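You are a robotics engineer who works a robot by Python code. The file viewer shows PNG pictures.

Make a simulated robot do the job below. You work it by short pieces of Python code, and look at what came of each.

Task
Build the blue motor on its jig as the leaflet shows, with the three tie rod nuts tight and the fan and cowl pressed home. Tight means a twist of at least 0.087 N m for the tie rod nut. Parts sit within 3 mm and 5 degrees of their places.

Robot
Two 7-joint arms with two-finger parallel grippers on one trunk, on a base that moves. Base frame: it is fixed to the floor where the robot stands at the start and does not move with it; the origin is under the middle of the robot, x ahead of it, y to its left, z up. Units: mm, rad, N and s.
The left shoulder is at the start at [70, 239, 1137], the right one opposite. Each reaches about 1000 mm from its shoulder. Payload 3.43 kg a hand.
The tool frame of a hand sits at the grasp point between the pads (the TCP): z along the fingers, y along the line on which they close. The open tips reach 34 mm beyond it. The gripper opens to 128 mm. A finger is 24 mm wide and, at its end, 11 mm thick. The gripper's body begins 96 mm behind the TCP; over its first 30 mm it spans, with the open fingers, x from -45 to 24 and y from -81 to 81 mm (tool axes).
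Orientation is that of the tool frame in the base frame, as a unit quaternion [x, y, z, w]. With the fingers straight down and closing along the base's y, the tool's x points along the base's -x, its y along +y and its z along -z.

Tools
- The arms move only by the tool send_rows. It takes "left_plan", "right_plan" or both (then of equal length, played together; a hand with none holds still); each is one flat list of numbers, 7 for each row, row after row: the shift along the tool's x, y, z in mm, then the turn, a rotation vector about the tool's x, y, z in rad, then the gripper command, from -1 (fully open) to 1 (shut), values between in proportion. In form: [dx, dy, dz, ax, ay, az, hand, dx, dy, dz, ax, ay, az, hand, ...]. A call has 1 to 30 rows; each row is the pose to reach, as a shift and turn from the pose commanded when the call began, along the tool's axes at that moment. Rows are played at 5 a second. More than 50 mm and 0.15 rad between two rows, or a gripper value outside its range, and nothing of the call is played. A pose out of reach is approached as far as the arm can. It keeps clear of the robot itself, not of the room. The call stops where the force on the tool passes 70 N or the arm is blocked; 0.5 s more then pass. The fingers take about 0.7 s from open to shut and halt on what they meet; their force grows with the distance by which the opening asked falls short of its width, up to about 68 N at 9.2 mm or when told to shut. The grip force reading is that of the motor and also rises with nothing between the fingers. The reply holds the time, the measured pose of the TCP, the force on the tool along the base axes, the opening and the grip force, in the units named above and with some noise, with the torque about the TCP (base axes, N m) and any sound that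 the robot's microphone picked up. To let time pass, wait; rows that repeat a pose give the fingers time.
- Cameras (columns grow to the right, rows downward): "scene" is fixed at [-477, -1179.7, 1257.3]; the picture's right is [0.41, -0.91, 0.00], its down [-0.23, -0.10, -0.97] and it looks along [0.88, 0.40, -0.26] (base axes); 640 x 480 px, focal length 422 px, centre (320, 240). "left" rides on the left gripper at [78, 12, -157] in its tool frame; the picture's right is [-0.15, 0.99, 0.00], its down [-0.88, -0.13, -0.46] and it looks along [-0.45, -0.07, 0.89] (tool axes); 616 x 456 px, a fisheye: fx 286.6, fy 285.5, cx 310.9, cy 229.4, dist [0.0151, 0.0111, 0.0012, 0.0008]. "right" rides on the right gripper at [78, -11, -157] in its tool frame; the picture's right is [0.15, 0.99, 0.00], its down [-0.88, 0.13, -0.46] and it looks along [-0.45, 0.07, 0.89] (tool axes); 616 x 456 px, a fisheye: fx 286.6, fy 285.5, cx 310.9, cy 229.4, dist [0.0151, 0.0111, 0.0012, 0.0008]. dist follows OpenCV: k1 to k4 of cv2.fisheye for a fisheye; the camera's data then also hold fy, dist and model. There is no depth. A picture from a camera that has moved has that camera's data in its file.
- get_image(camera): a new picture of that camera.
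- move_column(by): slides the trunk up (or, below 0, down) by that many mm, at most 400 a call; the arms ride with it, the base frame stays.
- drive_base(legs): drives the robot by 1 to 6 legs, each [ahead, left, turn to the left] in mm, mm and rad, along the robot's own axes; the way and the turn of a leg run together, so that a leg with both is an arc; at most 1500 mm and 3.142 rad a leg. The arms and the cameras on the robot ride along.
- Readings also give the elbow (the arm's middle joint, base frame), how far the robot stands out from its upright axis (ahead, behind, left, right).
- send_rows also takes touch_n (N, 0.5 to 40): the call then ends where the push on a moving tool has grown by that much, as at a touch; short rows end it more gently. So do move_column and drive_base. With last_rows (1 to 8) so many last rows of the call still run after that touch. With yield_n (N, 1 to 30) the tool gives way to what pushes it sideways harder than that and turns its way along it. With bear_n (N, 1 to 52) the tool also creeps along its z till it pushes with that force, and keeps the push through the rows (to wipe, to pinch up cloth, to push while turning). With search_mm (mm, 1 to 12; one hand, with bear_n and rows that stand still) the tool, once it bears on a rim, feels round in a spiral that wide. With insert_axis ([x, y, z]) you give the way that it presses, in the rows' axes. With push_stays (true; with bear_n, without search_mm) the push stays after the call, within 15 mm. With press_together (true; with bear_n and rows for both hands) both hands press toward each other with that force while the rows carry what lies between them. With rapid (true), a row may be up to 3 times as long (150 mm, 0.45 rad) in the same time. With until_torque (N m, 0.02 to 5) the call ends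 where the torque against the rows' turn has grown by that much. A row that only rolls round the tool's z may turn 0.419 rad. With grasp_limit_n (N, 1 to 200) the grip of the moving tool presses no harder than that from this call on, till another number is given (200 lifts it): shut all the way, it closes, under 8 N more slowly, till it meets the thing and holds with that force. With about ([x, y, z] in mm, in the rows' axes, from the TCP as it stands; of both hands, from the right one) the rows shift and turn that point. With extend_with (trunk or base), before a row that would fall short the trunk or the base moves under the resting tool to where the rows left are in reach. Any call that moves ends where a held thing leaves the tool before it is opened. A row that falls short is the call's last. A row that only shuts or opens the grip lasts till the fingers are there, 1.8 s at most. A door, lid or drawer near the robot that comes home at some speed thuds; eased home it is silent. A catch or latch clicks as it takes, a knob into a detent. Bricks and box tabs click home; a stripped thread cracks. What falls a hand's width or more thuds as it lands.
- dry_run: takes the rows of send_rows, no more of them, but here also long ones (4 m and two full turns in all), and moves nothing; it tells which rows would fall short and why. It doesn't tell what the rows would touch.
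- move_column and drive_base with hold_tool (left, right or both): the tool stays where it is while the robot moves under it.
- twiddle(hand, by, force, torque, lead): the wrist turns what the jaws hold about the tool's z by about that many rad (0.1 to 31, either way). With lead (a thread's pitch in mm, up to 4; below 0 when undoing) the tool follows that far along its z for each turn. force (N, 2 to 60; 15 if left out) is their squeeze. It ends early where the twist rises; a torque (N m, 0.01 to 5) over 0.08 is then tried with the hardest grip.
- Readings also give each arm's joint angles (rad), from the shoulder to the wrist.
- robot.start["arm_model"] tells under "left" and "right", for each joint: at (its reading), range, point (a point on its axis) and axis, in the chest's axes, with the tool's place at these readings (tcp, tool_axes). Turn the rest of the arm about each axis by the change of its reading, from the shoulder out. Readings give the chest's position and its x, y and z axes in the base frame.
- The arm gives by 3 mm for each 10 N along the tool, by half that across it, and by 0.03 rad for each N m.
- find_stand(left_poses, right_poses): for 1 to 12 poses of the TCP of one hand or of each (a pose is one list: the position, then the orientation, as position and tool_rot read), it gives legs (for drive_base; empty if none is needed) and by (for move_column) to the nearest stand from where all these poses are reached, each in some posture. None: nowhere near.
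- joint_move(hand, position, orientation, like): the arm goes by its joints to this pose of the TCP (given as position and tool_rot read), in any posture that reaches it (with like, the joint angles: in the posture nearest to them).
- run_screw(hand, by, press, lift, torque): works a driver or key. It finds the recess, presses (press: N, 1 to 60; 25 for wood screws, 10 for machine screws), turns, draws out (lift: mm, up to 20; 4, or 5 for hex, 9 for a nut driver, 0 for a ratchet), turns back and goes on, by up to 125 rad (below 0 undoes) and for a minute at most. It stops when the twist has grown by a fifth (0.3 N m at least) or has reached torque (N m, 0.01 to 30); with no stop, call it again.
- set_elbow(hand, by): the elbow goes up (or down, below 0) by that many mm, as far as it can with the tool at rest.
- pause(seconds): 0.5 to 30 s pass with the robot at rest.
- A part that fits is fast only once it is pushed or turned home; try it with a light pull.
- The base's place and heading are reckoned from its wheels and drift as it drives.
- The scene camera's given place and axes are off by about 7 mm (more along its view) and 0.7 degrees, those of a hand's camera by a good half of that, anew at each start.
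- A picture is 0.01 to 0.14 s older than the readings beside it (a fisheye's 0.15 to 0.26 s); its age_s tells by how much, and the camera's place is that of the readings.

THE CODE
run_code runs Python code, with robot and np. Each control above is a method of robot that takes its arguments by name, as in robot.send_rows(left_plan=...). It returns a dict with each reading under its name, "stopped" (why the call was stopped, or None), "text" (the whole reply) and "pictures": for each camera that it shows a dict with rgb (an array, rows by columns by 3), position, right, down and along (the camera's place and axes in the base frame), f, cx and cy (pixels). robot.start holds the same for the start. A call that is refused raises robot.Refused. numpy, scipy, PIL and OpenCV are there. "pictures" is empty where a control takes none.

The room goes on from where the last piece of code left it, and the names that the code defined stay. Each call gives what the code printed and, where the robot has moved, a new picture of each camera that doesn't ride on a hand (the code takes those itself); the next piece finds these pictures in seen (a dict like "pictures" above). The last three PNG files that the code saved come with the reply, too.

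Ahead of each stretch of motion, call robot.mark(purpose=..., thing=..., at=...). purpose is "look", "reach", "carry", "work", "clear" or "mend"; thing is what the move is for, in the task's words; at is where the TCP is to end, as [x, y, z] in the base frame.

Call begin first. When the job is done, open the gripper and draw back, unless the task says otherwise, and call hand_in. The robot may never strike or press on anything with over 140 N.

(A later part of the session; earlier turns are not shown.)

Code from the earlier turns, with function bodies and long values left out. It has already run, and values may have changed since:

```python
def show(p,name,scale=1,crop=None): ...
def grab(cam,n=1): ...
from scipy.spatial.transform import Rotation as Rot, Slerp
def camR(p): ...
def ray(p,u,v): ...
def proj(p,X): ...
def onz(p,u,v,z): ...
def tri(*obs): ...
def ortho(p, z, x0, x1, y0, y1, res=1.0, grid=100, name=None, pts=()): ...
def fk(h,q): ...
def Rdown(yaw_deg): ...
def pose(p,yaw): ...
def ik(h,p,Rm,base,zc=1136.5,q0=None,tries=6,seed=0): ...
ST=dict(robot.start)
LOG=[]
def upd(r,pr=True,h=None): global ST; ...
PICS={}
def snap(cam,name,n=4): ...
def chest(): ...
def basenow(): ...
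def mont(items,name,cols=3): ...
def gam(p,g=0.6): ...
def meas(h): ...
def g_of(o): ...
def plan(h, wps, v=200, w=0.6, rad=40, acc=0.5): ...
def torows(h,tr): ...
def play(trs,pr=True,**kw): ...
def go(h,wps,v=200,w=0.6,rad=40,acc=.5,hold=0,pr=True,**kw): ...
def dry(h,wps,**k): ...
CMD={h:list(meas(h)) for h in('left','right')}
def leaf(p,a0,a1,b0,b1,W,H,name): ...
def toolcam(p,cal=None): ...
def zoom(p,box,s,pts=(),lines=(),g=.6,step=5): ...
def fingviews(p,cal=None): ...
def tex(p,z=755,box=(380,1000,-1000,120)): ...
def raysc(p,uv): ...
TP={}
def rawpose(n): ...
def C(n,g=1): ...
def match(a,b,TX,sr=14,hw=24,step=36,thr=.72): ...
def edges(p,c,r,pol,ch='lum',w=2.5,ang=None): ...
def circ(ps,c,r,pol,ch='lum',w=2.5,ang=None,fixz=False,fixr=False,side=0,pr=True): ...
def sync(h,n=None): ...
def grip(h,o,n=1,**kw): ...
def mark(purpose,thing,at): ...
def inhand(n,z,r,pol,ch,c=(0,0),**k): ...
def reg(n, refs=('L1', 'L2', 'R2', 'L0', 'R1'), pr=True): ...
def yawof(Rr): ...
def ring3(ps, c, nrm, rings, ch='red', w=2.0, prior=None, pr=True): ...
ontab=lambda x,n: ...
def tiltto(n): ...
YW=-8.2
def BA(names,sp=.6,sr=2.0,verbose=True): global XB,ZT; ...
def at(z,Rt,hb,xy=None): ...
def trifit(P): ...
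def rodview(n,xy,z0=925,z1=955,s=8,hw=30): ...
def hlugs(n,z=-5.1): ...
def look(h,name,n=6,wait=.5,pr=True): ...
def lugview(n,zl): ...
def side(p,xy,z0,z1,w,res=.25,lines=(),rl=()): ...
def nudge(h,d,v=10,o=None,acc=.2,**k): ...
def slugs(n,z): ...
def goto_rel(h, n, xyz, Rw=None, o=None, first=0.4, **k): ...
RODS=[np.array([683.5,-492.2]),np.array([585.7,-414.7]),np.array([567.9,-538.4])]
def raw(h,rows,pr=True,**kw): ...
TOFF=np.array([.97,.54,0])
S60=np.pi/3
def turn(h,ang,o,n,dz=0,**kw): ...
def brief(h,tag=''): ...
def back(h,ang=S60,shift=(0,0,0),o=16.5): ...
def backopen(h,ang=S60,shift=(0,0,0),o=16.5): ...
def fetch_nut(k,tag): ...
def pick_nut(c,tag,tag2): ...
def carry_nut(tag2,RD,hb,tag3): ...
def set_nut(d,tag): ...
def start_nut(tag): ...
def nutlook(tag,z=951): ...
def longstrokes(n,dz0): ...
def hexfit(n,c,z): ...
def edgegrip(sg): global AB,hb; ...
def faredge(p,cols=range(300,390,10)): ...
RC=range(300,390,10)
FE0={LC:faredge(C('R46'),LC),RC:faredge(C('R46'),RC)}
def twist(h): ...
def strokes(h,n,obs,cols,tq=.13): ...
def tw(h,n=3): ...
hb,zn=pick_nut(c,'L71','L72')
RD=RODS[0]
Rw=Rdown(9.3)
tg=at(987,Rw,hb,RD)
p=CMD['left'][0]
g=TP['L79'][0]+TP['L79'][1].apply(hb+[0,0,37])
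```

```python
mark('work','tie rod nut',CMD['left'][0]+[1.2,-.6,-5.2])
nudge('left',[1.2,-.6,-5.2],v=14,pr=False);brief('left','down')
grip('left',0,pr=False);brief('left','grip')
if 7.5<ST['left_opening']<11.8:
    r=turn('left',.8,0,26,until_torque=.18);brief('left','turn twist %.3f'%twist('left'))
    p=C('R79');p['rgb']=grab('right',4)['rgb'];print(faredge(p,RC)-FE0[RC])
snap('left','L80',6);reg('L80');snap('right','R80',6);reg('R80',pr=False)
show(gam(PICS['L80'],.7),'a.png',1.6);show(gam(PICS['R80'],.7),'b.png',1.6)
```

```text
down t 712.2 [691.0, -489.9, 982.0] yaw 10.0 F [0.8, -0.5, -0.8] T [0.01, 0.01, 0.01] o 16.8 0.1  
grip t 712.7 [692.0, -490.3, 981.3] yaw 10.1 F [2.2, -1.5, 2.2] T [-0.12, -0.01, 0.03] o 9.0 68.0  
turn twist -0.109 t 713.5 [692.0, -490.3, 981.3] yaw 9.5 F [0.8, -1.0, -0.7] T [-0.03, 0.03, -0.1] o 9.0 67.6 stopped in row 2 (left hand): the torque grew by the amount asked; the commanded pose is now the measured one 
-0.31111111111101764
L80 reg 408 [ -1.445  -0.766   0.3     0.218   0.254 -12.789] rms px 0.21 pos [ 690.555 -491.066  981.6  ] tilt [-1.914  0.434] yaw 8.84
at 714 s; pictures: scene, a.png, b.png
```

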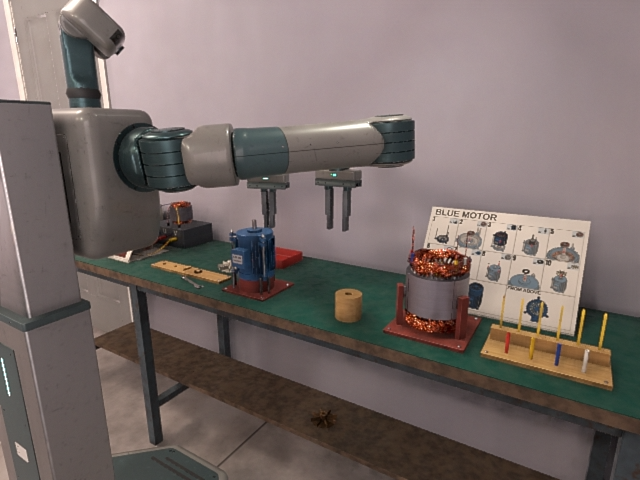

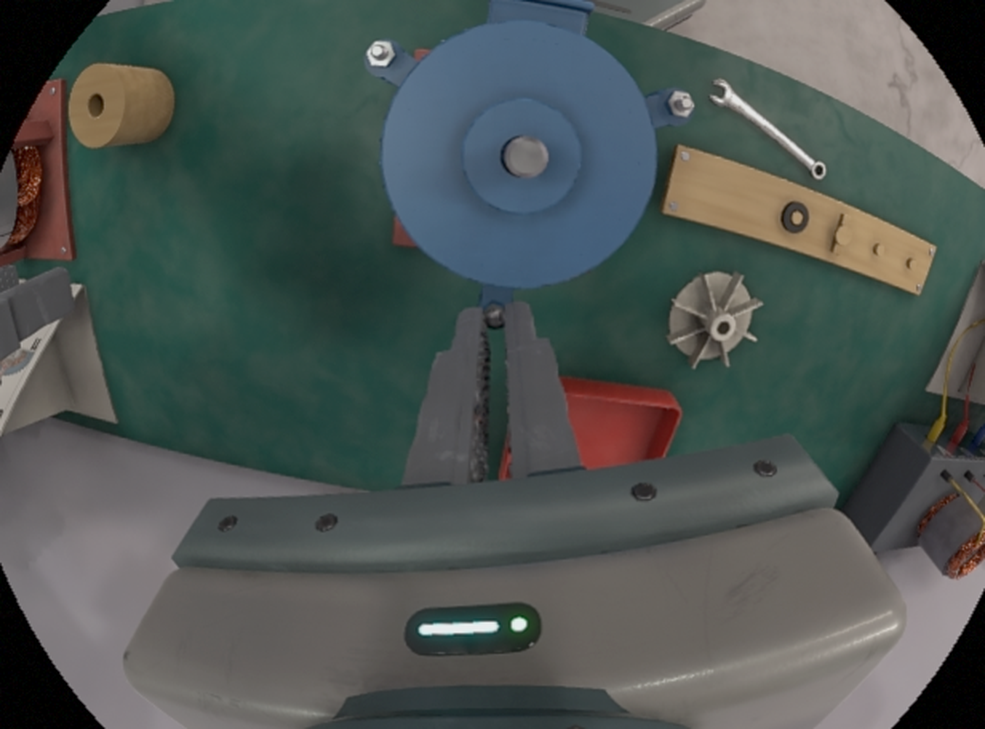

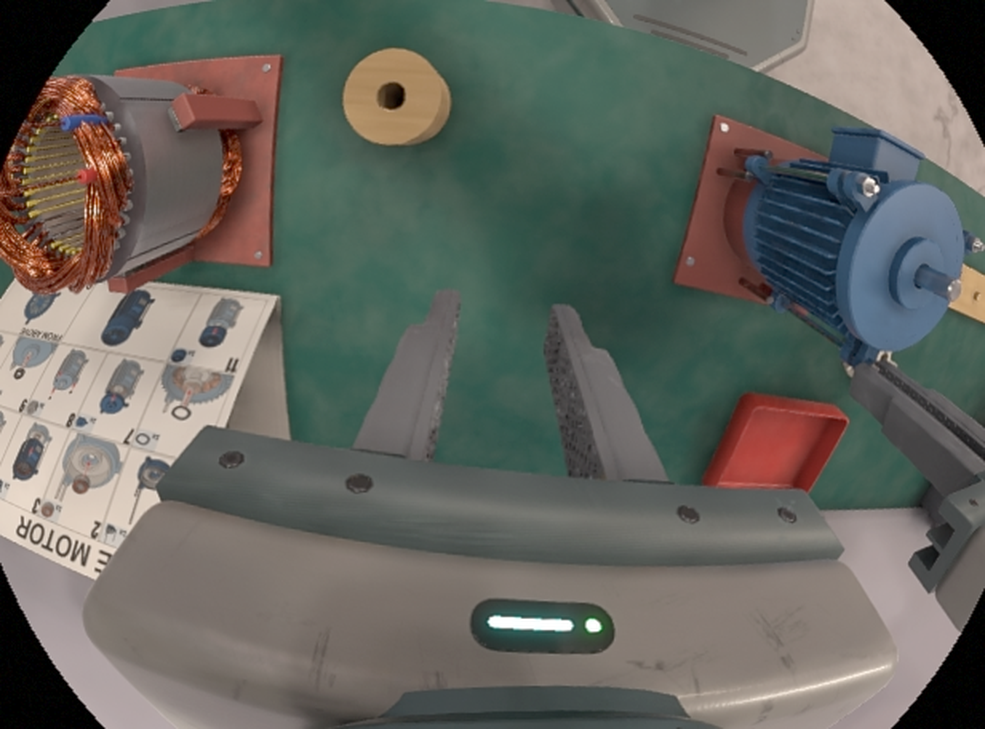

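```python
prev=None
for i,l in enumerate(LOG):
    if 'left_position' not in l: continue
    if l.get('stopped') and 'torque' in l['stopped']:
        for k in range(i-2,min(i+3,len(LOG))):
            m=LOG[k]
            print(k,m['time_s'],m['left_position'],'yaw %.1f'%yawof(Rot.from_quat(m['left_tool_rot'])),m['left_wrist_force'],m['left_ft_torque'],m['left_opening'],m['left_grip_force'],(m['stopped'] or '')[:20])
        print()
```

```text
95 204.9 [568.6, -538.0, 989.3] yaw -127.8 [-0.2, -0.5, -0.6] [0.0, 0.02, -0.02] 19.2 0.0 
96 206.1 [567.7, -538.9, 987.0] yaw -127.9 [-0.3, -2.5, -0.2] [-0.09, -0.01, -0.03] 9.2 33.3 
97 207.8 [567.7, -538.5, 986.9] yaw 149.1 [-2.4, 0.4, 2.0] [0.0, 0.05, -0.07] 9.2 32.9 stopped in row 7 (le
98 208.3 [567.6, -538.5, 986.9] yaw 149.7 [-2.8, 1.5, 0.2] [0.06, 0.03, -0.02] 9.2 32.6 
99 211.6 [565.2, -546.2, 989.0] yaw 82.3 [-0.7, 0.4, -0.1] [-0.03, 0.01, 0.03] 16.2 0.1 

166 371.8 [560.6, -541.3, 981.6] yaw 22.3 [2.7, 0.3, 0.4] [-0.04, -0.06, 0.04] 9.2 30.7 
167 374.7 [567.0, -545.3, 982.1] yaw 82.3 [-2.8, 0.5, 0.6] [0.02, 0.02, 0.03] 9.2 30.9 
168 376.3 [562.8, -544.6, 982.3] yaw 54.1 [-1.9, 1.4, 0.2] [-0.01, 0.02, -0.02] 9.2 30.9 stopped in row 4 (le
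169 376.8 [562.9, -544.5, 982.3] yaw 54.1 [-1.7, 0.9, -0.1] [0.07, 0.09, 0.08] 8.8 68.1 
170 382.2 [560.2, -540.9, 982.6] yaw 25.3 [1.9, 0.1, 0.6] [0.02, -0.01, 0.04] 8.7 68.1 

245 552.9 [689.7, -498.8, 981.3] yaw -38.3 [1.9, -0.9, 0.3] [-0.04, -0.01, 0.03] 9.2 32.6 
246 556.1 [693.2, -490.0, 982.8] yaw 21.8 [-1.3, 1.4, -0.2] [0.0, 0.02, -0.01] 9.0 22.4 
247 558.1 [691.1, -496.5, 981.7] yaw -24.4 [-0.8, -0.4, -0.6] [-0.02, -0.05, -0.06] 9.0 22.0 stopped in row 6 (le
248 558.9 [691.2, -496.4, 981.7] yaw -24.2 [-2.6, 0.8, 0.7] [0.15, -0.04, 0.08] 8.7 67.7 
249 560.1 [691.0, -496.8, 981.7] yaw -27.4 [-2.4, 0.0, 0.2] [0.15, 0.05, 0.06] 8.7 68.0 

251 561.8 [691.8, -497.3, 982.7] yaw -30.5 [-3.8, 0.5, 0.0] [0.1, 0.04, 0.14] 8.7 68.1 
252 562.3 [691.8, -497.3, 982.7] yaw -30.7 [-2.0, 0.5, 0.0] [0.07, 0.14, 0.15] 8.7 68.2 
253 566.5 [690.5, -498.5, 982.0] yaw -41.7 [0.1, -3.1, 0.4] [-0.05, 0.06, 0.04] 8.7 68.0 stopped in row 10 (l
254 567.0 [690.5, -498.4, 982.0] yaw -41.6 [0.5, -1.6, 0.5] [-0.01, -0.03, 0.0] 8.7 67.9 
255 569.7 [691.4, -490.5, 982.7] yaw 18.6 [-0.8, 1.3, 0.4] [-0.08, 0.08, 0.07] 8.7 68.4 

254 567.0 [690.5, -498.4, 982.0] yaw -41.6 [0.5, -1.6, 0.5] [-0.01, -0.03, 0.0] 8.7 67.9 
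255 569.7 [691.4, -490.5, 982.7] yaw 18.6 [-0.8, 1.3, 0.4] [-0.08, 0.08, 0.07] 8.7 68.4 
256 572.4 [691.3, -491.6, 982.5] yaw 9.3 [-1.0, 1.4, -0.3] [0.02, -0.03, 0.02] 8.7 67.2 stopped in row 7 (le
257 579.8 [643.5, -262.5, 874.3] yaw -127.9 [0.1, -0.2, 0.0] [-0.01, 0.04, -0.01] 19.7 0.1 
258 580.9 [643.3, -264.6, 820.1] yaw -127.9 [0.4, 1.1, -0.6] [0.01, 0.02, -0.01] 19.7 0.1 

306 690.4 [587.3, -408.6, 982.8] yaw 81.3 [-0.8, -0.6, 0.5] [-0.03, 0.05, 0.03] 9.1 32.8 
307 693.4 [578.5, -410.6, 983.2] yaw 141.6 [0.3, -1.1, -0.2] [-0.09, 0.06, -0.02] 9.1 35.0 
308 695.1 [584.4, -408.1, 982.5] yaw 101.4 [1.1, 2.2, -0.5] [0.02, 0.01, -0.12] 9.0 34.8 stopped in row 6 (le
309 695.6 [584.5, -408.2, 982.5] yaw 101.4 [-1.5, 1.9, 0.0] [0.06, -0.03, 0.01] 8.9 67.8 
310 698.6 [586.3, -407.8, 983.8] yaw 90.0 [-1.8, 1.7, 0.6] [-0.01, 0.16, -0.12] 8.7 68.3 stopped in row 9 (le

308 695.1 [584.4, -408.1, 982.5] yaw 101.4 [1.1, 2.2, -0.5] [0.02, 0.01, -0.12] 9.0 34.8 stopped in row 6 (le
309 695.6 [584.5, -408.2, 982.5] yaw 101.4 [-1.5, 1.9, 0.0] [0.06, -0.03, 0.01] 8.9 67.8 
310 698.6 [586.3, -407.8, 983.8] yaw 90.0 [-1.8, 1.7, 0.6] [-0.01, 0.16, -0.12] 8.7 68.3 stopped in row 9 (le
311 699.2 [585.0, -407.3, 982.4] yaw 90.0 [0.1, 1.0, 0.1] [0.0, -0.04, -0.02] 16.7 0.1 
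312 701.9 [566.0, -548.2, 988.2] yaw 82.0 [-0.8, 0.2, 0.2] [-0.05, 0.0, 0.02] 16.7 0.0 

314 704.5 [566.4, -544.5, 981.9] yaw 82.1 [0.7, -0.1, -0.5] [-0.04, -0.01, -0.03] 16.7 0.0 
315 705.0 [566.7, -545.7, 982.0] yaw 82.1 [1.4, -0.2, 0.4] [0.07, 0.05, 0.02] 8.6 68.3 
316 706.0 [566.3, -545.7, 982.0] yaw 79.7 [0.8, -2.3, -0.1] [-0.04, -0.05, -0.2] 8.6 68.0 stopped in row 3 (le
317 706.5 [566.2, -545.7, 981.9] yaw 80.4 [0.1, 0.2, -0.1] [-0.01, 0.0, -0.01] 16.8 0.0 
318 709.9 [690.4, -490.9, 987.5] yaw 9.9 [0.2, 0.4, 0.5] [0.01, -0.01, -0.03] 16.8 0.1 

320 712.2 [691.0, -489.9, 982.0] yaw 10.0 [0.8, -0.5, -0.8] [0.01, 0.01, 0.01] 16.8 0.1 
321 712.7 [692.0, -490.3, 981.3] yaw 10.1 [2.2, -1.5, 2.2] [-0.12, -0.01, 0.03] 9.0 68.0 
322 713.5 [692.0, -490.3, 981.3] yaw 9.5 [0.8, -1.0, -0.7] [-0.03, 0.03, -0.1] 9.0 67.6 stopped in row 2 (le
at 714 s; pictures: none, as the robot has not moved
```

```python
for n,p in PICS.items():
    if p.get('cam')!='scene': print(n,np.round(p['tp']),'yaw %.0f'%yawof(Rot.from_quat(p['tq'])),'cam',np.round(p['position']),p['open'],end=' | ')
    else: print(n,end=' | ')
def best(X,k=6):
    L=[]
    for n,p in PICS.items():
        if p.get('cam')=='scene' or n not in TP: continue
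        q=C(n);uv=proj(q,np.array(X,float))
        if 20<uv[0]<596 and 15<uv[1]<270: L.append((np.linalg.norm(q['position']-X),n))
    return sorted(L)[:k]
print();print(best([645,-219.5,769],12));print(best([738,-279,790],14))
```

```text
L14 [ 611. -481.  857.] yaw 112 cam [ 626. -554. 1015.] 33.6 | L15 [ 611. -482.  857.] yaw 112 cam [ 627. -554. 1015.] 33.6 | L16 [ 612. -482.  855.] yaw 112 cam [ 630. -557. 1015.] 38.7 | R16 [ 527. -817. 1050.] yaw -8 cam [ 451. -818. 1206.] 45.3 | L17 [ 890. -101.  922.] yaw 79 cam [ 864. -175. 1081.] 128.2 | R17 [ 529. -816. 1050.] yaw -8 cam [ 450. -819. 1207.] 45.3 | L18 [ 891. -101.  854.] yaw 78 cam [ 861. -176. 1011.] 128.2 | L19 [ 891. -102.  854.] yaw 77 cam [ 861. -176. 1010.] 126.2 | L20 [ 893. -102.  890.] yaw 78 cam [ 864. -175. 1048.] 125.9 | L21 [ 609. -478. 1068.] yaw -8 cam [ 532. -456. 1226.] 125.9 | L22 [ 612. -484.  961.] yaw -8 cam [ 536. -461. 1119.] 125.9 | R22 [ 529. -819. 1050.] yaw -8 cam [ 453. -817. 1205.] 45.3 | L23 [ 614. -483.  922.] yaw -8 cam [ 538. -460. 1080.] 125.9 | R23 [ 529. -819. 1051.] yaw -8 cam [ 453. -817. 1206.] 45.3 | L24 [ 614. -482.  922.] yaw -8 cam [ 538. -460. 1079.] 128.3 | S24 | R25 [ 529. -817. 1049.] yaw -8 cam [ 451. -819. 1205.] 45.3 | R26 [ 533. -824.  978.] yaw -8 cam [ 454. -825. 1136.] 30.0 | L26 [ 663. -221. 1009.] yaw -8 cam [ 587. -197. 1167.] 61.4 | R27 [ 532. -824. 1073.] yaw -8 cam [ 453. -825. 1231.] 13.3 | S27 | L27 [ 662. -219. 1009.] yaw -8 cam [ 587. -199. 1166.] 61.4 | R28 [ 616. -482. 1168.] yaw -8 cam [ 537. -482. 1325.] 13.3 | L28 [ 662. -219. 1008.] yaw -8 cam [ 589. -196. 1166.] 61.4 | S28 | R29 [ 611. -484. 1088.] yaw -8 cam [ 534. -486. 1244.] 13.3 | L29 [ 662. -219. 1008.] yaw -8 cam [ 589. -196. 1166.] 61.4 | R30 [ 613. -483.  996.] yaw -8 cam [ 536.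 -485. 1151.] 13.3 | L30 [ 662. -219. 1008.] yaw -8 cam [ 589. -196. 1166.] 61.4 | L31 [675. -43. 831.] yaw -8 cam [598. -20. 987.] 49.4 | R31 [ 652. -718. 1024.] yaw -8 cam [ 574. -721. 1180.] 58.6 | L32 [674. -43. 804.] yaw -8 cam [598. -21. 962.] 33.5 | L33 [ 616. -483. 1034.] yaw -8 cam [ 540. -461. 1192.] 33.5 | R33 [ 651. -720. 1023.] yaw -8 cam [ 573. -722. 1180.] 58.6 | L34 [ 616. -482.  986.] yaw -8 cam [ 539. -460. 1143.] 33.5 | R34 [ 651. -721. 1023.] yaw -8 cam [ 573. -722. 1180.] 58.6 | L35 [ 616. -482.  975.] yaw -8 cam [ 540. -459. 1132.] 33.5 | R35 [ 651. -720. 1023.] yaw -8 cam [ 573. -722. 1180.] 58.6 | L36 [ 653. -160.  832.] yaw -8 cam [ 578. -136.  989.] 43.5 | R36 [ 650. -720. 1024.] yaw -8 cam [ 573. -720. 1180.] 58.6 | L37 [ 656. -162.  807.] yaw -8 cam [ 582. -140.  964.] 33.5 | L38 [ 613. -482. 1030.] yaw -8 cam [ 536. -459. 1187.] 33.5 | L39 [ 613. -482.  988.] yaw -8 cam [ 537. -460. 1144.] 33.5 | L40 [ 614. -482.  986.] yaw -8 cam [ 538. -459. 1144.] 37.2 | R40 [ 651. -720. 1023.] yaw -8 cam [ 573. -722. 1179.] 58.6 | R41 [ 813. -648.  839.] yaw -21 cam [ 735. -632.  996.] 127.9 | L41 [ 646. -242. 1016.] yaw -8 cam [ 569. -219. 1173.] 29.5 | R42 [ 813. -649.  804.] yaw -21 cam [ 735. -633.  960.] 115.2 | R43 [ 614. -483. 1022.] yaw -8 cam [ 534. -483. 1180.] 115.2 | L43 [ 646. -241. 1016.] yaw -8 cam [ 570. -218. 1172.] 29.5 | R44 [ 614. -482.  977.] yaw -8 cam [ 536. -483. 1134.] 115.2 | L44 [ 646. -242. 1016.] yaw -8 cam [ 569. -218. 1173.] 29.5 | R45 [ 613. -482.  976.] yaw -8 cam [ 535. -482. 1132.] 115.2 | L45 [ 646. -241. 1016.] yaw -8 cam [ 569. -218. 1174.] 29.5 | S45 | L46 [ 630. -326.  821.] yaw -128 cam [ 687. -272.  980.] 19.0 | R46 [ 650. -745. 1006.] yaw -8 cam [ 572. -746. 1165.] 40.0 | L47 [ 629. -324.  806.] yaw -128 cam [ 686.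 -271.  963.] 9.2 | L48 [ 566. -540. 1002.] yaw -128 cam [ 623. -485. 1160.] 9.2 | R48 [ 651. -745. 1006.] yaw -8 cam [ 572. -746. 1164.] 40.0 | L49 [ 568. -537.  996.] yaw -128 cam [ 624. -485. 1154.] 9.2 | L50 [ 570. -536.  993.] yaw -128 cam [ 625. -484. 1151.] 9.2 | R50 [ 651. -745. 1006.] yaw -8 cam [ 572. -746. 1165.] 40.0 | L51 [ 568. -538.  993.] yaw -128 cam [ 623. -485. 1152.] 9.2 | L52 [ 567. -538.  986.] yaw -68 cam [ 548. -462. 1143.] 9.2 | R52 [ 650. -745. 1007.] yaw -8 cam [ 572. -746. 1165.] 40.0 | L53 [ 569. -538.  989.] yaw -128 cam [ 624. -483. 1145.] 19.2 | R53 [ 651. -745. 1006.] yaw -8 cam [ 572. -746. 1165.] 40.0 | L54 [ 568. -538.  987.] yaw 150 cam [ 628. -587. 1143.] 9.2 | R54 [ 651. -745. 1006.] yaw -8 cam [ 572. -746. 1165.] 40.0 | L55 [ 565. -546.  989.] yaw 82 cam [ 543. -624. 1146.] 16.2 | R55 [ 651. -745. 1006.] yaw -8 cam [ 572. -746. 1165.] 40.0 | L56 [ 560. -541.  982.] yaw 22 cam [ 483. -560. 1139.] 8.9 | R56 [ 651. -745. 1006.] yaw -8 cam [ 572. -746. 1165.] 40.0 | L57 [ 566. -546.  982.] yaw 82 cam [ 545. -620. 1141.] 15.8 | R57 [ 651. -745. 1006.] yaw -8 cam [ 572. -746. 1164.] 40.0 | L58 [ 568. -547.  982.] yaw 82 cam [ 546. -623. 1140.] 16.7 | R58 [ 651. -745. 1006.] yaw -8 cam [ 572. -747. 1163.] 40.0 | S58 | L60 [ 635. -290.  821.] yaw -128 cam [ 691. -235.  980.] 17.1 | R60 [ 651. -745. 1007.] yaw -8 cam [ 573. -747. 1163.] 40.0 | L61 [ 635. -290.  807.] yaw -128 cam [ 692. -237.  964.] 9.3 | L62 [ 683. -492.  999.] yaw -128 cam [ 739. -439. 1157.] 9.3 | R62 [ 651. -745. 1006.] yaw -8 cam [ 572. -747. 1163.] 40.0 | L63 [ 684. -492.  987.] yaw -128 cam [ 739. -439. 1145.] 9.3 | R63 [ 651. -745. 1006.] yaw -8 cam [ 572. -748. 1163.] 40.0 | L64 [ 683. -493.  986.] yaw -128 cam [ 741. -439. 1143.] 17.4 | R64 [ 651. -745. 1006.] yaw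 -8 cam [ 572. -747. 1163.] 40.0 | L65 [ 683. -493.  988.] yaw -68 cam [ 665. -416. 1144.] 16.2 | R65 [ 651. -745. 1006.] yaw -8 cam [ 572. -747. 1163.] 40.0 | L66 [ 689. -497.  989.] yaw -23 cam [ 624. -454. 1145.] 16.2 | R66 [ 651. -745. 1006.] yaw -8 cam [ 572. -747. 1163.] 40.0 | R67 [ 651. -745. 1007.] yaw -8 cam [ 572. -747. 1163.] 40.0 | R68 [ 651. -745. 1007.] yaw -8 cam [ 572. -747. 1163.] 40.0 | L69 [ 693. -490.  981.] yaw 22 cam [ 615. -508. 1140.] 16.3 | R69 [ 651. -745. 1006.] yaw -8 cam [ 572. -747. 1163.] 40.0 | S69 | R70 [ 651. -745. 1006.] yaw -8 cam [ 572. -748. 1163.] 40.0 | L71 [ 643. -265.  820.] yaw -128 cam [ 700. -210.  978.] 19.7 | R71 [ 650. -744. 1006.] yaw -8 cam [ 573. -747. 1163.] 40.0 | L72 [ 642. -265.  808.] yaw -128 cam [ 701. -210.  963.] 9.2 | L73 [ 584. -414. 1000.] yaw -128 cam [ 641. -361. 1157.] 9.2 | R73 [ 650. -744. 1008.] yaw -8 cam [ 572. -747. 1163.] 40.0 | L74 [ 586. -415.  988.] yaw -128 cam [ 641. -361. 1146.] 9.1 | R74 [ 650. -744. 1008.] yaw -8 cam [ 573. -748. 1163.] 40.0 | L75 [ 586. -415.  988.] yaw -128 cam [ 642. -361. 1144.] 17.5 | R75 [ 650. -744. 1008.] yaw -8 cam [ 572. -747. 1163.] 40.0 | L76 [ 579. -409.  986.] yaw 142 cam [ 630. -468. 1144.] 17.1 | R76 [ 650. -744. 1008.] yaw -8 cam [ 572. -747. 1163.] 40.0 | L77 [ 586. -407.  983.] yaw 82 cam [ 564. -482. 1141.] 9.1 | R77 [ 650. -744. 1008.] yaw -8 cam [ 572. -748. 1163.] 40.0 | L78 [ 566. -548.  988.] yaw 82 cam [ 544. -623. 1144.] 16.7 | R78 [ 650. -744. 1008.] yaw -8 cam [ 572. -747. 1163.] 40.0 | L79 [ 690. -491.  988.] yaw 10 cam [ 612. -492. 1146.] 16.8 | R79 [ 650. -744. 1008.] yaw -8 cam [ 572. -748. 1164.] 40.0 | L80 [ 692. -490.  981.] yaw 10 cam [ 612. -493. 1140.] 9.0 | R80 [ 650. -744. 1008.] yaw -8 cam [ 572. -748. 1164.] 40.0 | 
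[(np.float64(202.3575197001304), 'L61'), (np.float64(204.38827993990938), 'L72'), (np.float64(205.59604042845376), 'L47'), (np.float64(216.4836174031969), 'L60'), (np.float64(216.57702856942834), 'L71'), (np.float64(221.75143046672997), 'L46'), (np.float64(221.98158682669435), 'L37'), (np.float64(246.18067853569545), 'L36'), (np.float64(247.05358764486192), 'L6'), (np.float64(282.10134600669284), 'L32'), (np.float64(292.95090320216974), 'L4'), (np.float64(301.88942740354787), 'L31')]
[(np.float64(180.97777266665693), 'L47'), (np.float64(185.06498080399408), 'L61'), (np.float64(191.58375604937748), 'L72'), (np.float64(196.4296288331537), 'L46'), (np.float64(199.3896292595473), 'L60'), (np.float64(203.583797722312), 'L71'), (np.float64(388.6603053981294), 'L64'), (np.float64(389.2704988020217), 'L63'), (np.float64(395.89037181892405), 'L24'), (np.float64(396.172597639139), 'L23'), (np.float64(400.675972478125), 'L62'), (np.float64(413.2112948303272), 'L66'), (np.float64(415.11100608268674), 'L28'), (np.float64(415.203496714579), 'L29')]
at 714 s; pictures: none, as the robot has not moved
```

```python
mont([(C(n,.55),[645,-219.5,769],22,[(645,-219.5,15),(645,-219.5,7)]) for n in ['L61','L72','L47','L37','L36','L6']],'a.png')
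mont([(C(n,.7),[738,-279,785],65,[(738,-279,12),(738,-279,48)]) for n in ['L47','L61','L72','L24','L28','L80']],'b.png')
```

```text
at 714 s; pictures: a.png, b.png
```

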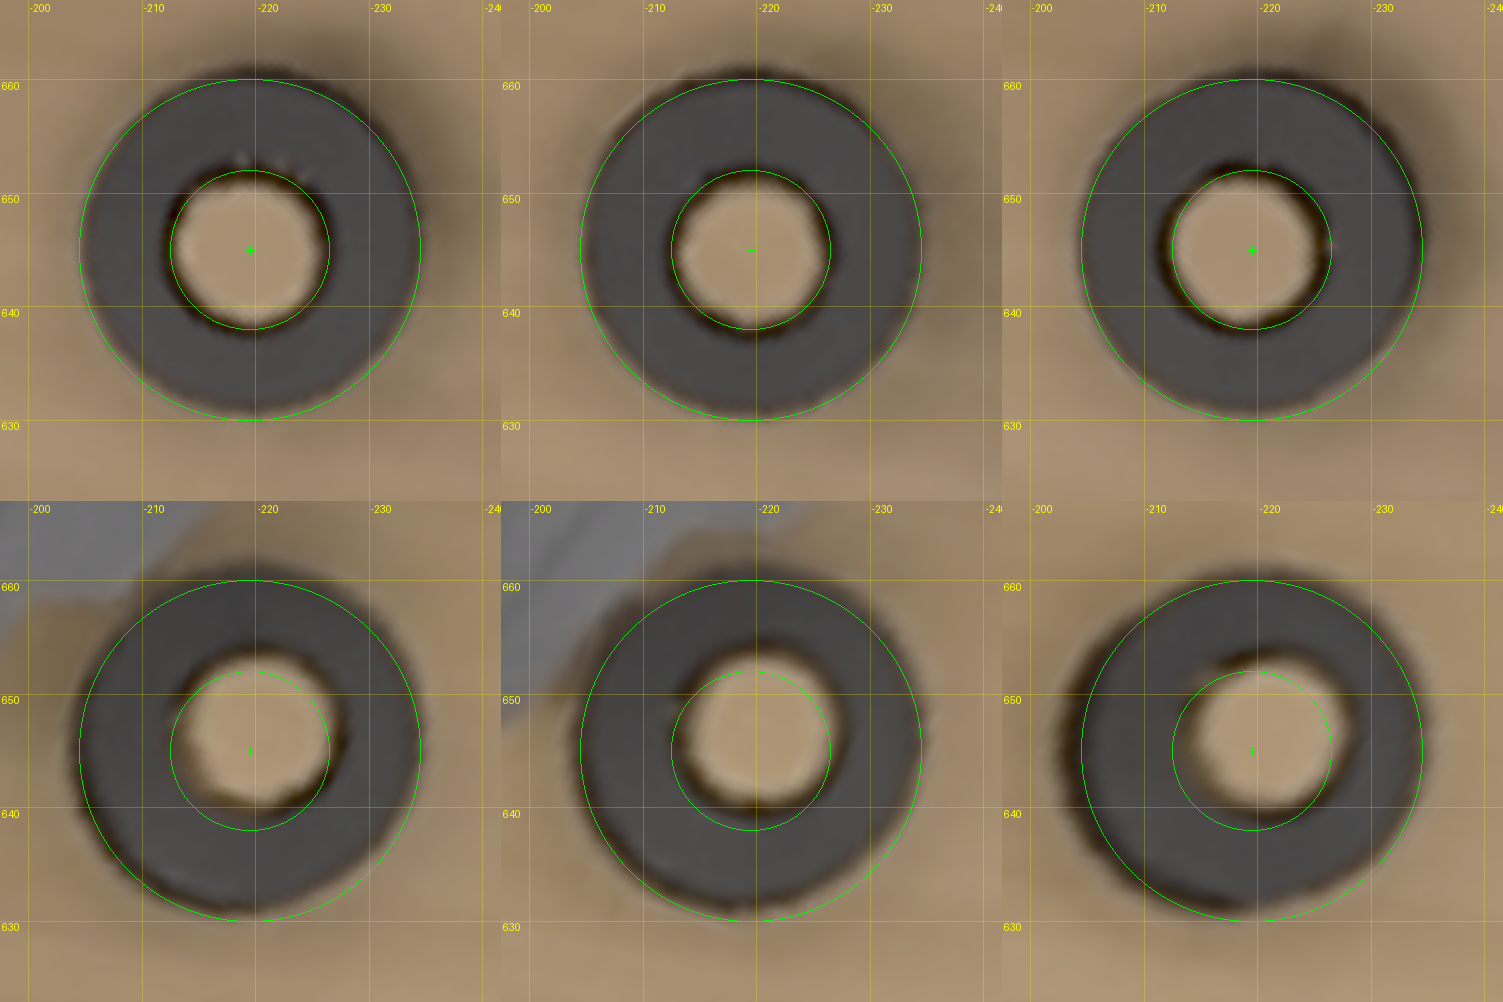

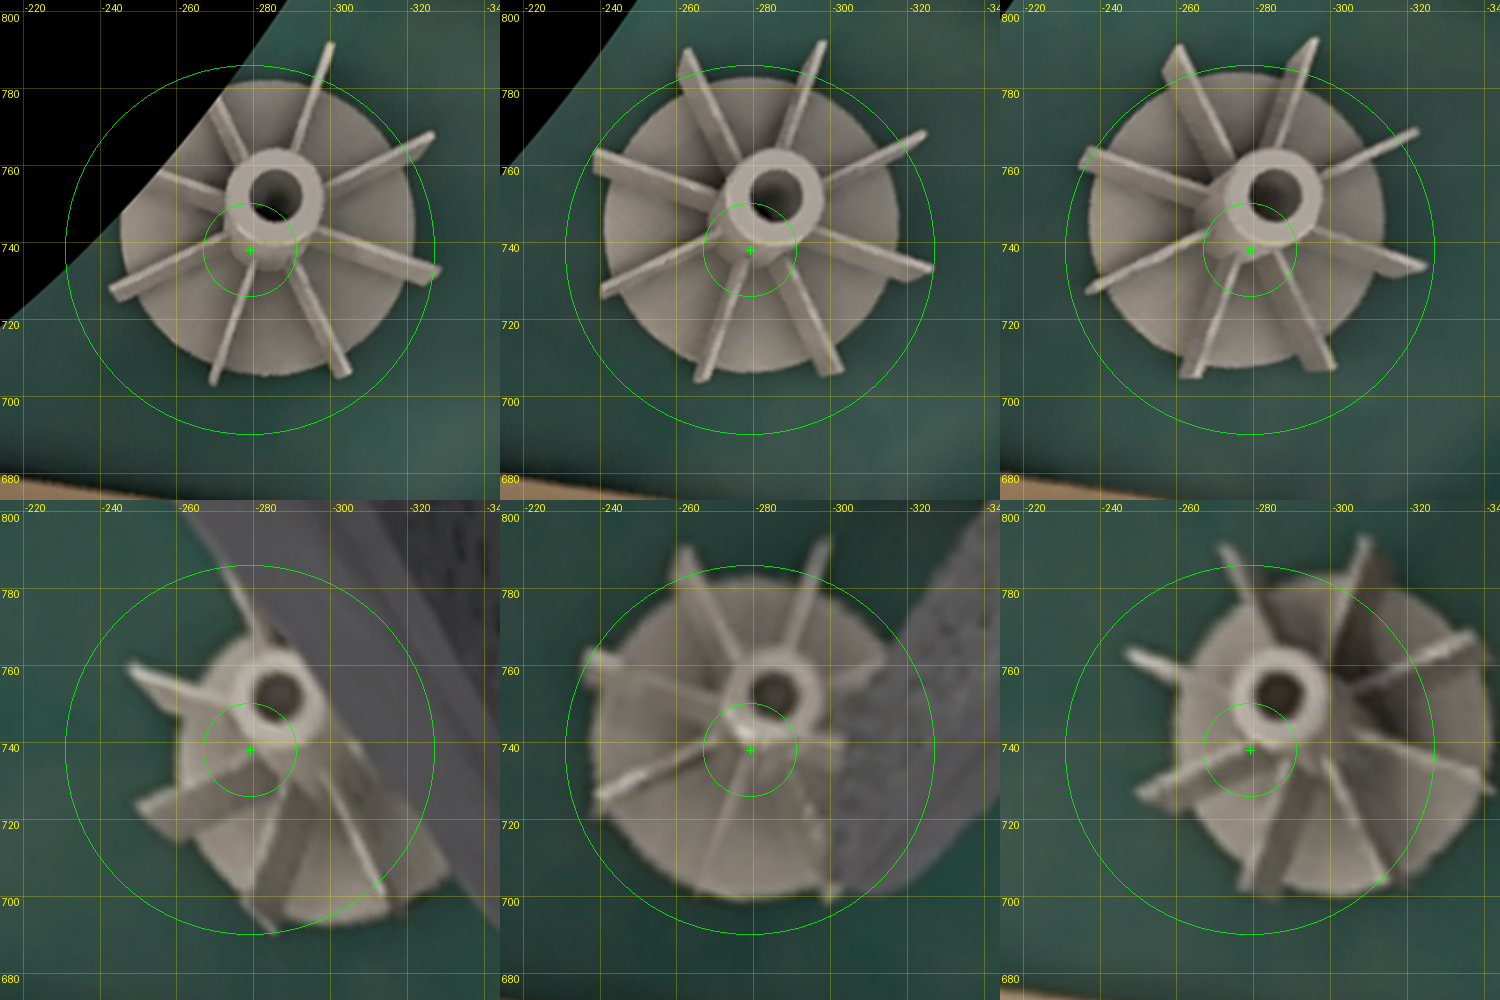

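```python
ns=['L61','L72','L47','L37','L36','L6']
s_o=circ(ns,[645.4,-219.5,769.5],15.2,1,'red',side=1)
s_b=circ(ns,[645.4,-219.5,765],15.2,1,'red',side=-1)
s_p=circ(ns,[645.4,-219.5,772],6.2,-1,'red',side=1,w=2)
nf=['L47','L61','L72','L46','L60','L71','L80','L79','L64']
f_i=circ(nf,[752,-286,785],7,1,'lum',w=2)
f_o=circ(nf,[752,-286,785],13,-1,'lum',w=2,side=1)
mont([(C(n,.7),[f_i[0],f_i[1],z],60,[(f_i[0],f_i[1],13),(f_i[0],f_i[1],50),(f_i[0],f_i[1],44)]) for z in (772,757) for n in ['L61','L72','L80']],'b.png')
mont([side(C(n,.7),f_i[:2],740,820,60) for n in ['L80','R80','L78','L17','L32','L4']],'a.png')
```

```text
circle [ 645.926 -219.329  770.214   14.909] mad 0.18 344
circle [ 646.005 -219.435  765.286   14.598] mad 0.18 344
circle [ 645.842 -219.362  771.372    6.204] mad 0.20 344
circle [ 752.488 -285.901  783.916    6.907] mad 0.14 812
circle [ 752.365 -285.79   782.853   12.892] mad 0.14 515
at 714 s; pictures: b.png, a.png
```

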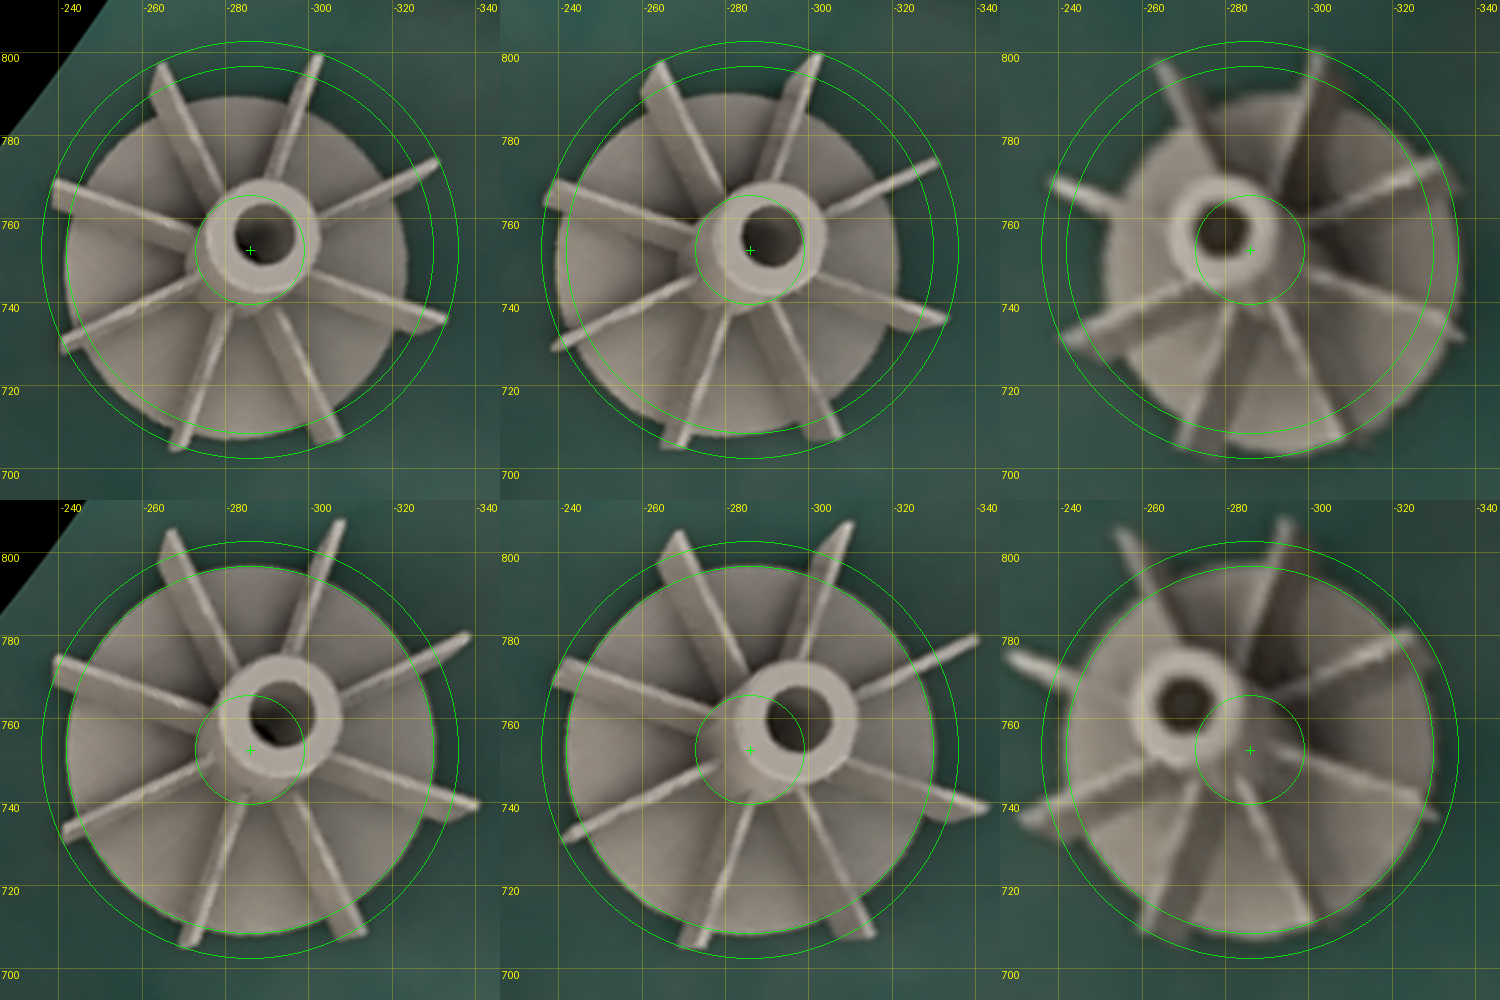

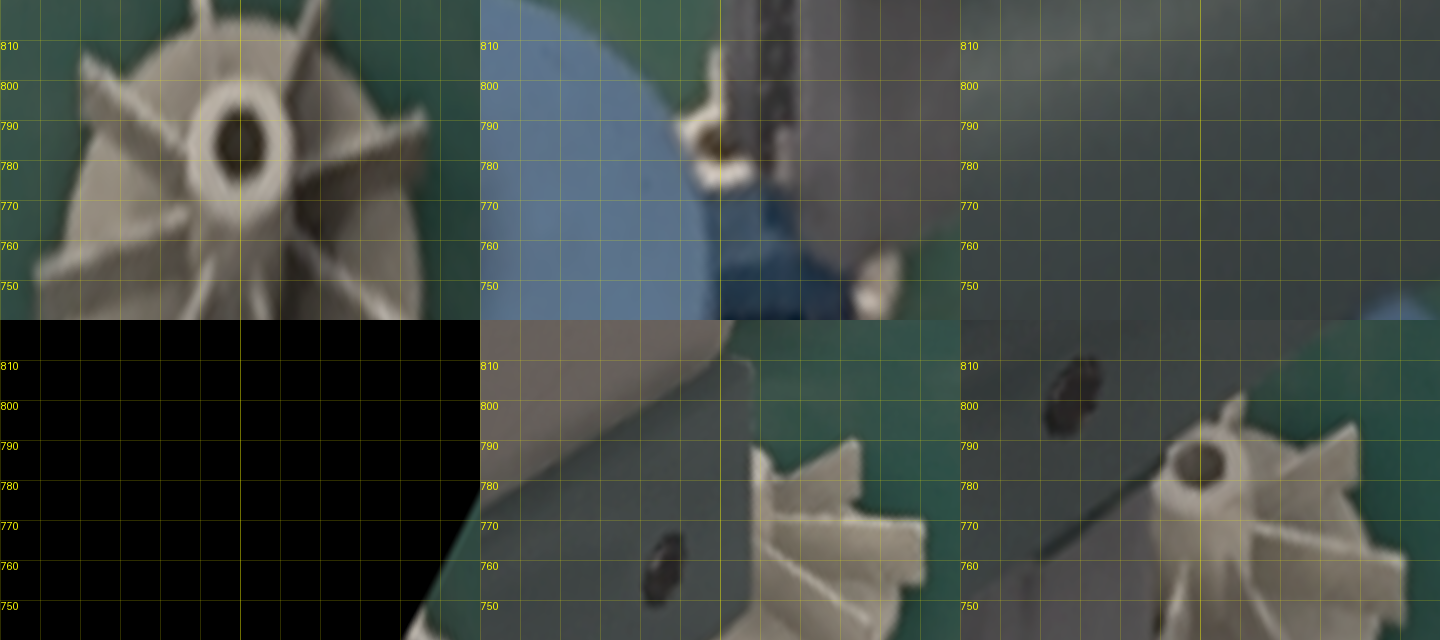

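```python
SEAL=np.array([645.9,-219.35]);FAN=np.array([752.4,-285.85]);hb0=np.array([-TOFF[0],-.35,0]);Rw=Rdown(YW)
tg=at(818,Rw,hb0,SEAL);print(tg)
mark('reach','seal ring',tg)
grip('left',16.5,pr=False)
p=CMD['left'][0]
go('left',[(p+[0,0,26],None,None),([675,-350,1003],Rw,30),(tg+[0,0,70],Rw,40),(tg,Rw,40)],v=200,rad=[12,70,45],acc=.6,grasp_limit_n=18)
look('left','L81',wait=1.5)
s=circ(['L81'],[*SEAL,770.2],14.9,1,'red',fixz=True,fixr=True,side=1)
g=TP['L81'][0]+TP['L81'][1].apply(hb0+[0,0,37]);print('grip pt',g, g[:2]-SEAL)
mont([(C('L81',.6),[*SEAL,770.2],30,[(*SEAL,15),(*SEAL,7)])],'b.png');show(gam(PICS['L81'],.7),'a.png',1.4)
```

```text
[ 644.99  -218.865  818.   ]
time_s: 717.3 | left_position: [643.0, -218.7, 814.8] | left_tool_rot: [0.07, 0.998, 0.001, 0.0] | left_wrist_force: [0.4, 0.2, 0.5] | left_ft_torque: [0.04, 0.01, 0.02] | left_opening: 40.8 | left_grip_force: 0.0 | left_joint angles: [1.272, 0.773, -1.637, 2.086, -1.902, 1.442, -1.791] | left joints allow a turn about the tool's z of: [1.222, -5.061]
left meas-cmd [-1.99   0.165 -3.2  ] [ 1.994 -0.143  3.066]
L81 reg 199 [-0.812 -0.115 -0.58  -0.839  0.708  0.739] rms px 0.27 pos [ 642.188 -218.815  815.72 ] tilt [2.734 1.676] yaw -7.98
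  F [0.05, -0.22, 0.01] [-0.3, 0.4, 0.8] T [-0.02, -0.02, -0.05] open 40.8
circle [ 646.114 -219.343  770.2     14.9  ] mad 0.18 59
grip pt [ 643.201 -219.235  778.722] [-2.699  0.115]
at 719 s; pictures: scene, b.png, a.png
```

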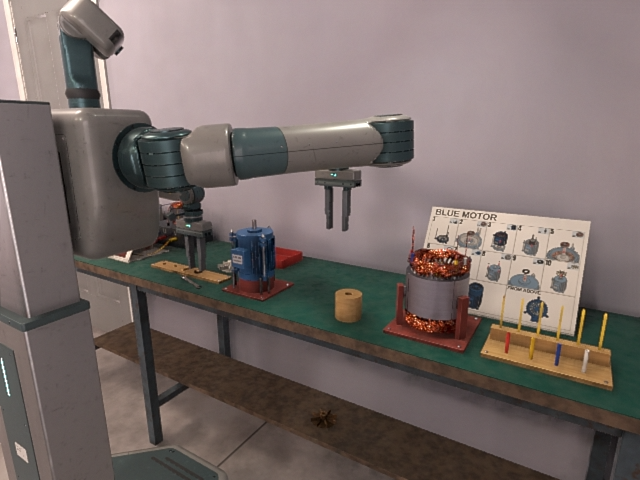

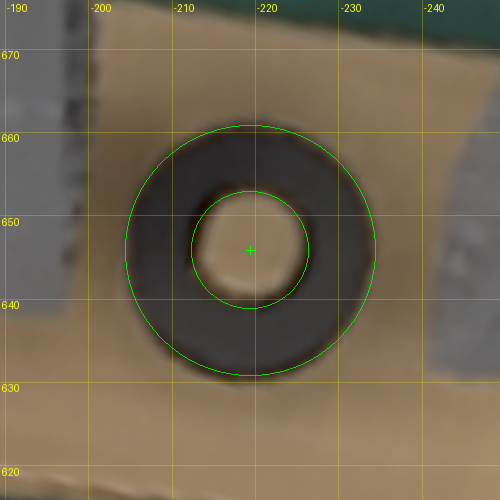

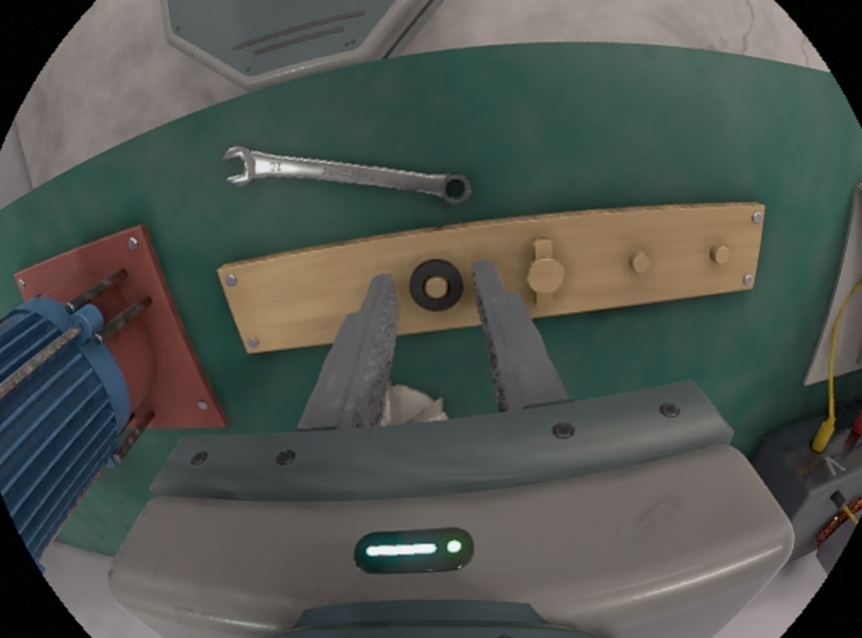

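```python
tg=at(804.8,Rw,hb0,SEAL)
mark('reach','seal ring',tg)
goto_rel('left','L81',tg,v=18,acc=.3,pr=False,touch_n=5);brief('left','down')
grip('left',0,pr=False);brief('left','grip')
look('left','L82',wait=.5)
x=inhand('L82',34.6,14.9,1,'red',c=(-1,0),side=1)
show(gam(PICS['L82'],.7),'a.png',4,crop=(240,140,390,270))
```

```text
down t 720.2 [645.9, -218.6, 807.6] yaw -8.0 F [-0.1, 0.0, -0.1] T [-0.01, 0.02, 0.0] o 40.8 0.0  
grip t 722.1 [646.1, -218.6, 807.8] yaw -8.0 F [-1.2, 0.1, -0.1] T [-0.01, -0.02, -0.01] o 28.9 17.4  
L82 reg 210 [-0.304  0.658 -0.505 -0.545  0.891  0.125] rms px 0.29 pos [ 645.596 -218.442  807.395] tilt [ 1.917 -0.25 ] yaw -8.02
  F [-0.11, -0.51, 0.04] [-0.1, 0.3, -0.5] T [0.0, 0.03, -0.02] open 28.9
circle [-0.266 -0.117 34.6   14.332] mad 0.18 49
at 723 s; pictures: scene, a.png
```

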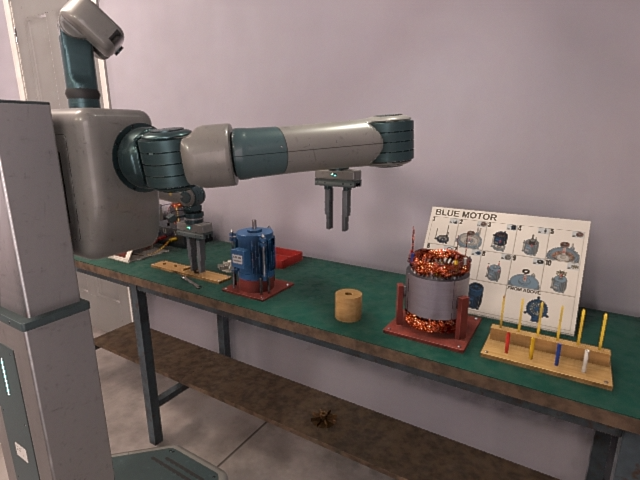

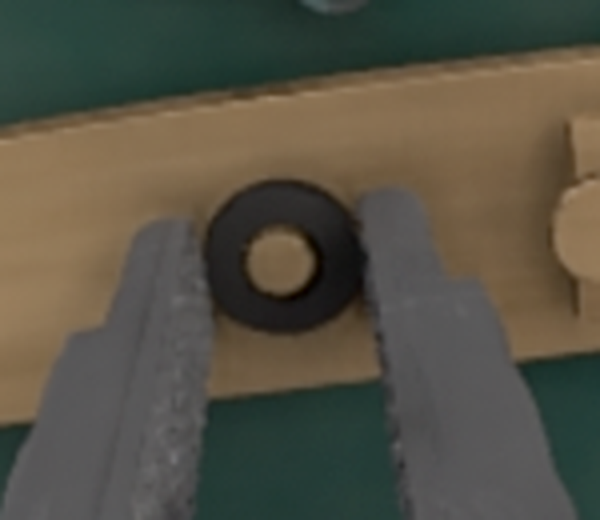

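```python
mark('reach','seal ring',tg)
p=CMD['left'][0]
play({'left':[(p,CMD['left'][1],34)]+[(p+np.array([-.4,-.3,-2.6])*t,CMD['left'][1],34) for t in(.5,1,1)]+[(p+[-.4,-.3,-2.6],CMD['left'][1],0)]},pr=False);brief('left','grip')
look('left','L83',wait=.5)
zt=TP['L83'][0][2]-770.2
x=inhand('L83',zt,14.9,1,'red',c=(-1,0),side=1)
show(gam(PICS['L83'],.7),'a.png',4,crop=(240,140,390,270))
```

```text
grip t 724.4 [645.1, -220.0, 804.9] yaw -7.9 F [0.2, -0.8, 1.3] T [0.01, 0.05, -0.01] o 29.0 20.0  
L83 reg 199 [-0.186  0.862 -0.057 -0.101  1.123 -0.749] rms px 0.28 pos [ 644.814 -219.038  804.843] tilt [ 2.152 -6.194] yaw -8.04
  F [0.04, 0.23, -0.04] [0.2, 0.5, 0.1] T [0.02, -0.03, -0.02] open 29.0
circle [-2.863 -0.539 34.643 14.861] mad 0.16 49
at 725 s; pictures: scene, a.png
```

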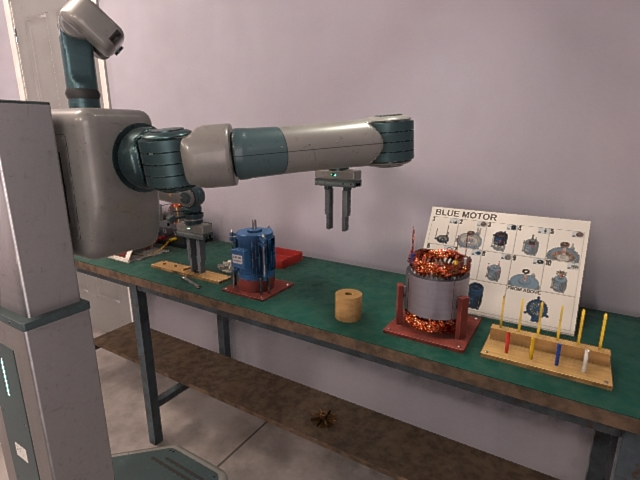

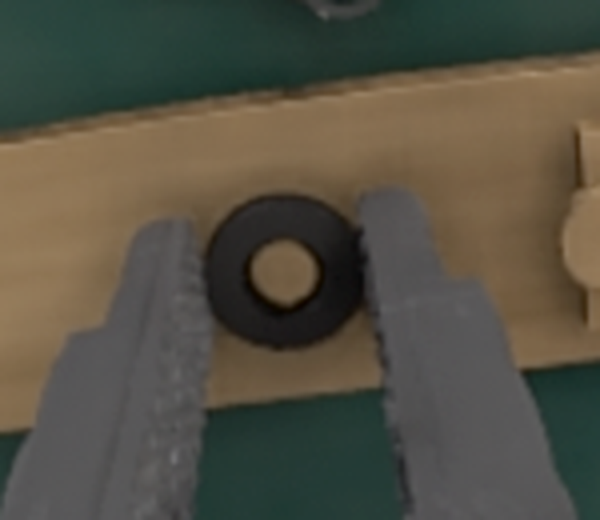

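```python
SH=np.array([612.4,-481.7]);hs=np.array([-2.86,-.54,0]);tg=at(1032,Rw,hs,SH)
mark('carry','seal ring',tg)
p=CMD['left'][0]
t=plan('left',[(p+[0,0,245],None,None),(tg+[0,0,22],Rw,None),(tg,Rw,None)],v=190,rad=[110,14],acc=1.0)
play({'left':t})
look('left','L84',wait=2);look('right','R84',n=8,wait=0,pr=False)
x=inhand('L84',zt,14.9,1,'lum',c=(-2.8,-.5),side=1)
show(gam(PICS['L84'],.7),'a.png',5,crop=(240,140,390,270));mont([side(C('R84',.6),SH,950,1020,35,res=.12)],'b.png')
```

```text
time_s: 729.0 | left_position: [607.5, -481.2, 1032.1] | left_tool_rot: [0.07, 0.998, -0.002, 0.001] | left_wrist_force: [-0.1, 0.8, -0.4] | left_ft_torque: [0.0, -0.01, -0.03] | left_opening: 29.0 | left_grip_force: 19.3 | left_joint angles: [1.644, 0.155, -1.482, 1.827, -1.482, 1.648, -1.452] | left joints allow a turn about the tool's z of: [1.396, -4.538]
left meas-cmd [-2.146 -0.442  0.1  ] [-4.131 -1.708  3.066]
L84 reg 724 [-0.803  0.341 -0.492  1.606 -0.49  -0.283] rms px 0.18 pos [ 606.697 -480.859 1031.508] tilt [ 2.262 -1.42 ] yaw -8.00
  F [-0.15, -0.02, 0.09] [-1.2, -0.5, 0.2] T [-0.04, 0.02, -0.01] open 29.0
circle [-3.024 -0.539 34.643 14.84 ] mad 0.12 59
at 731 s; pictures: scene, a.png, b.png
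```

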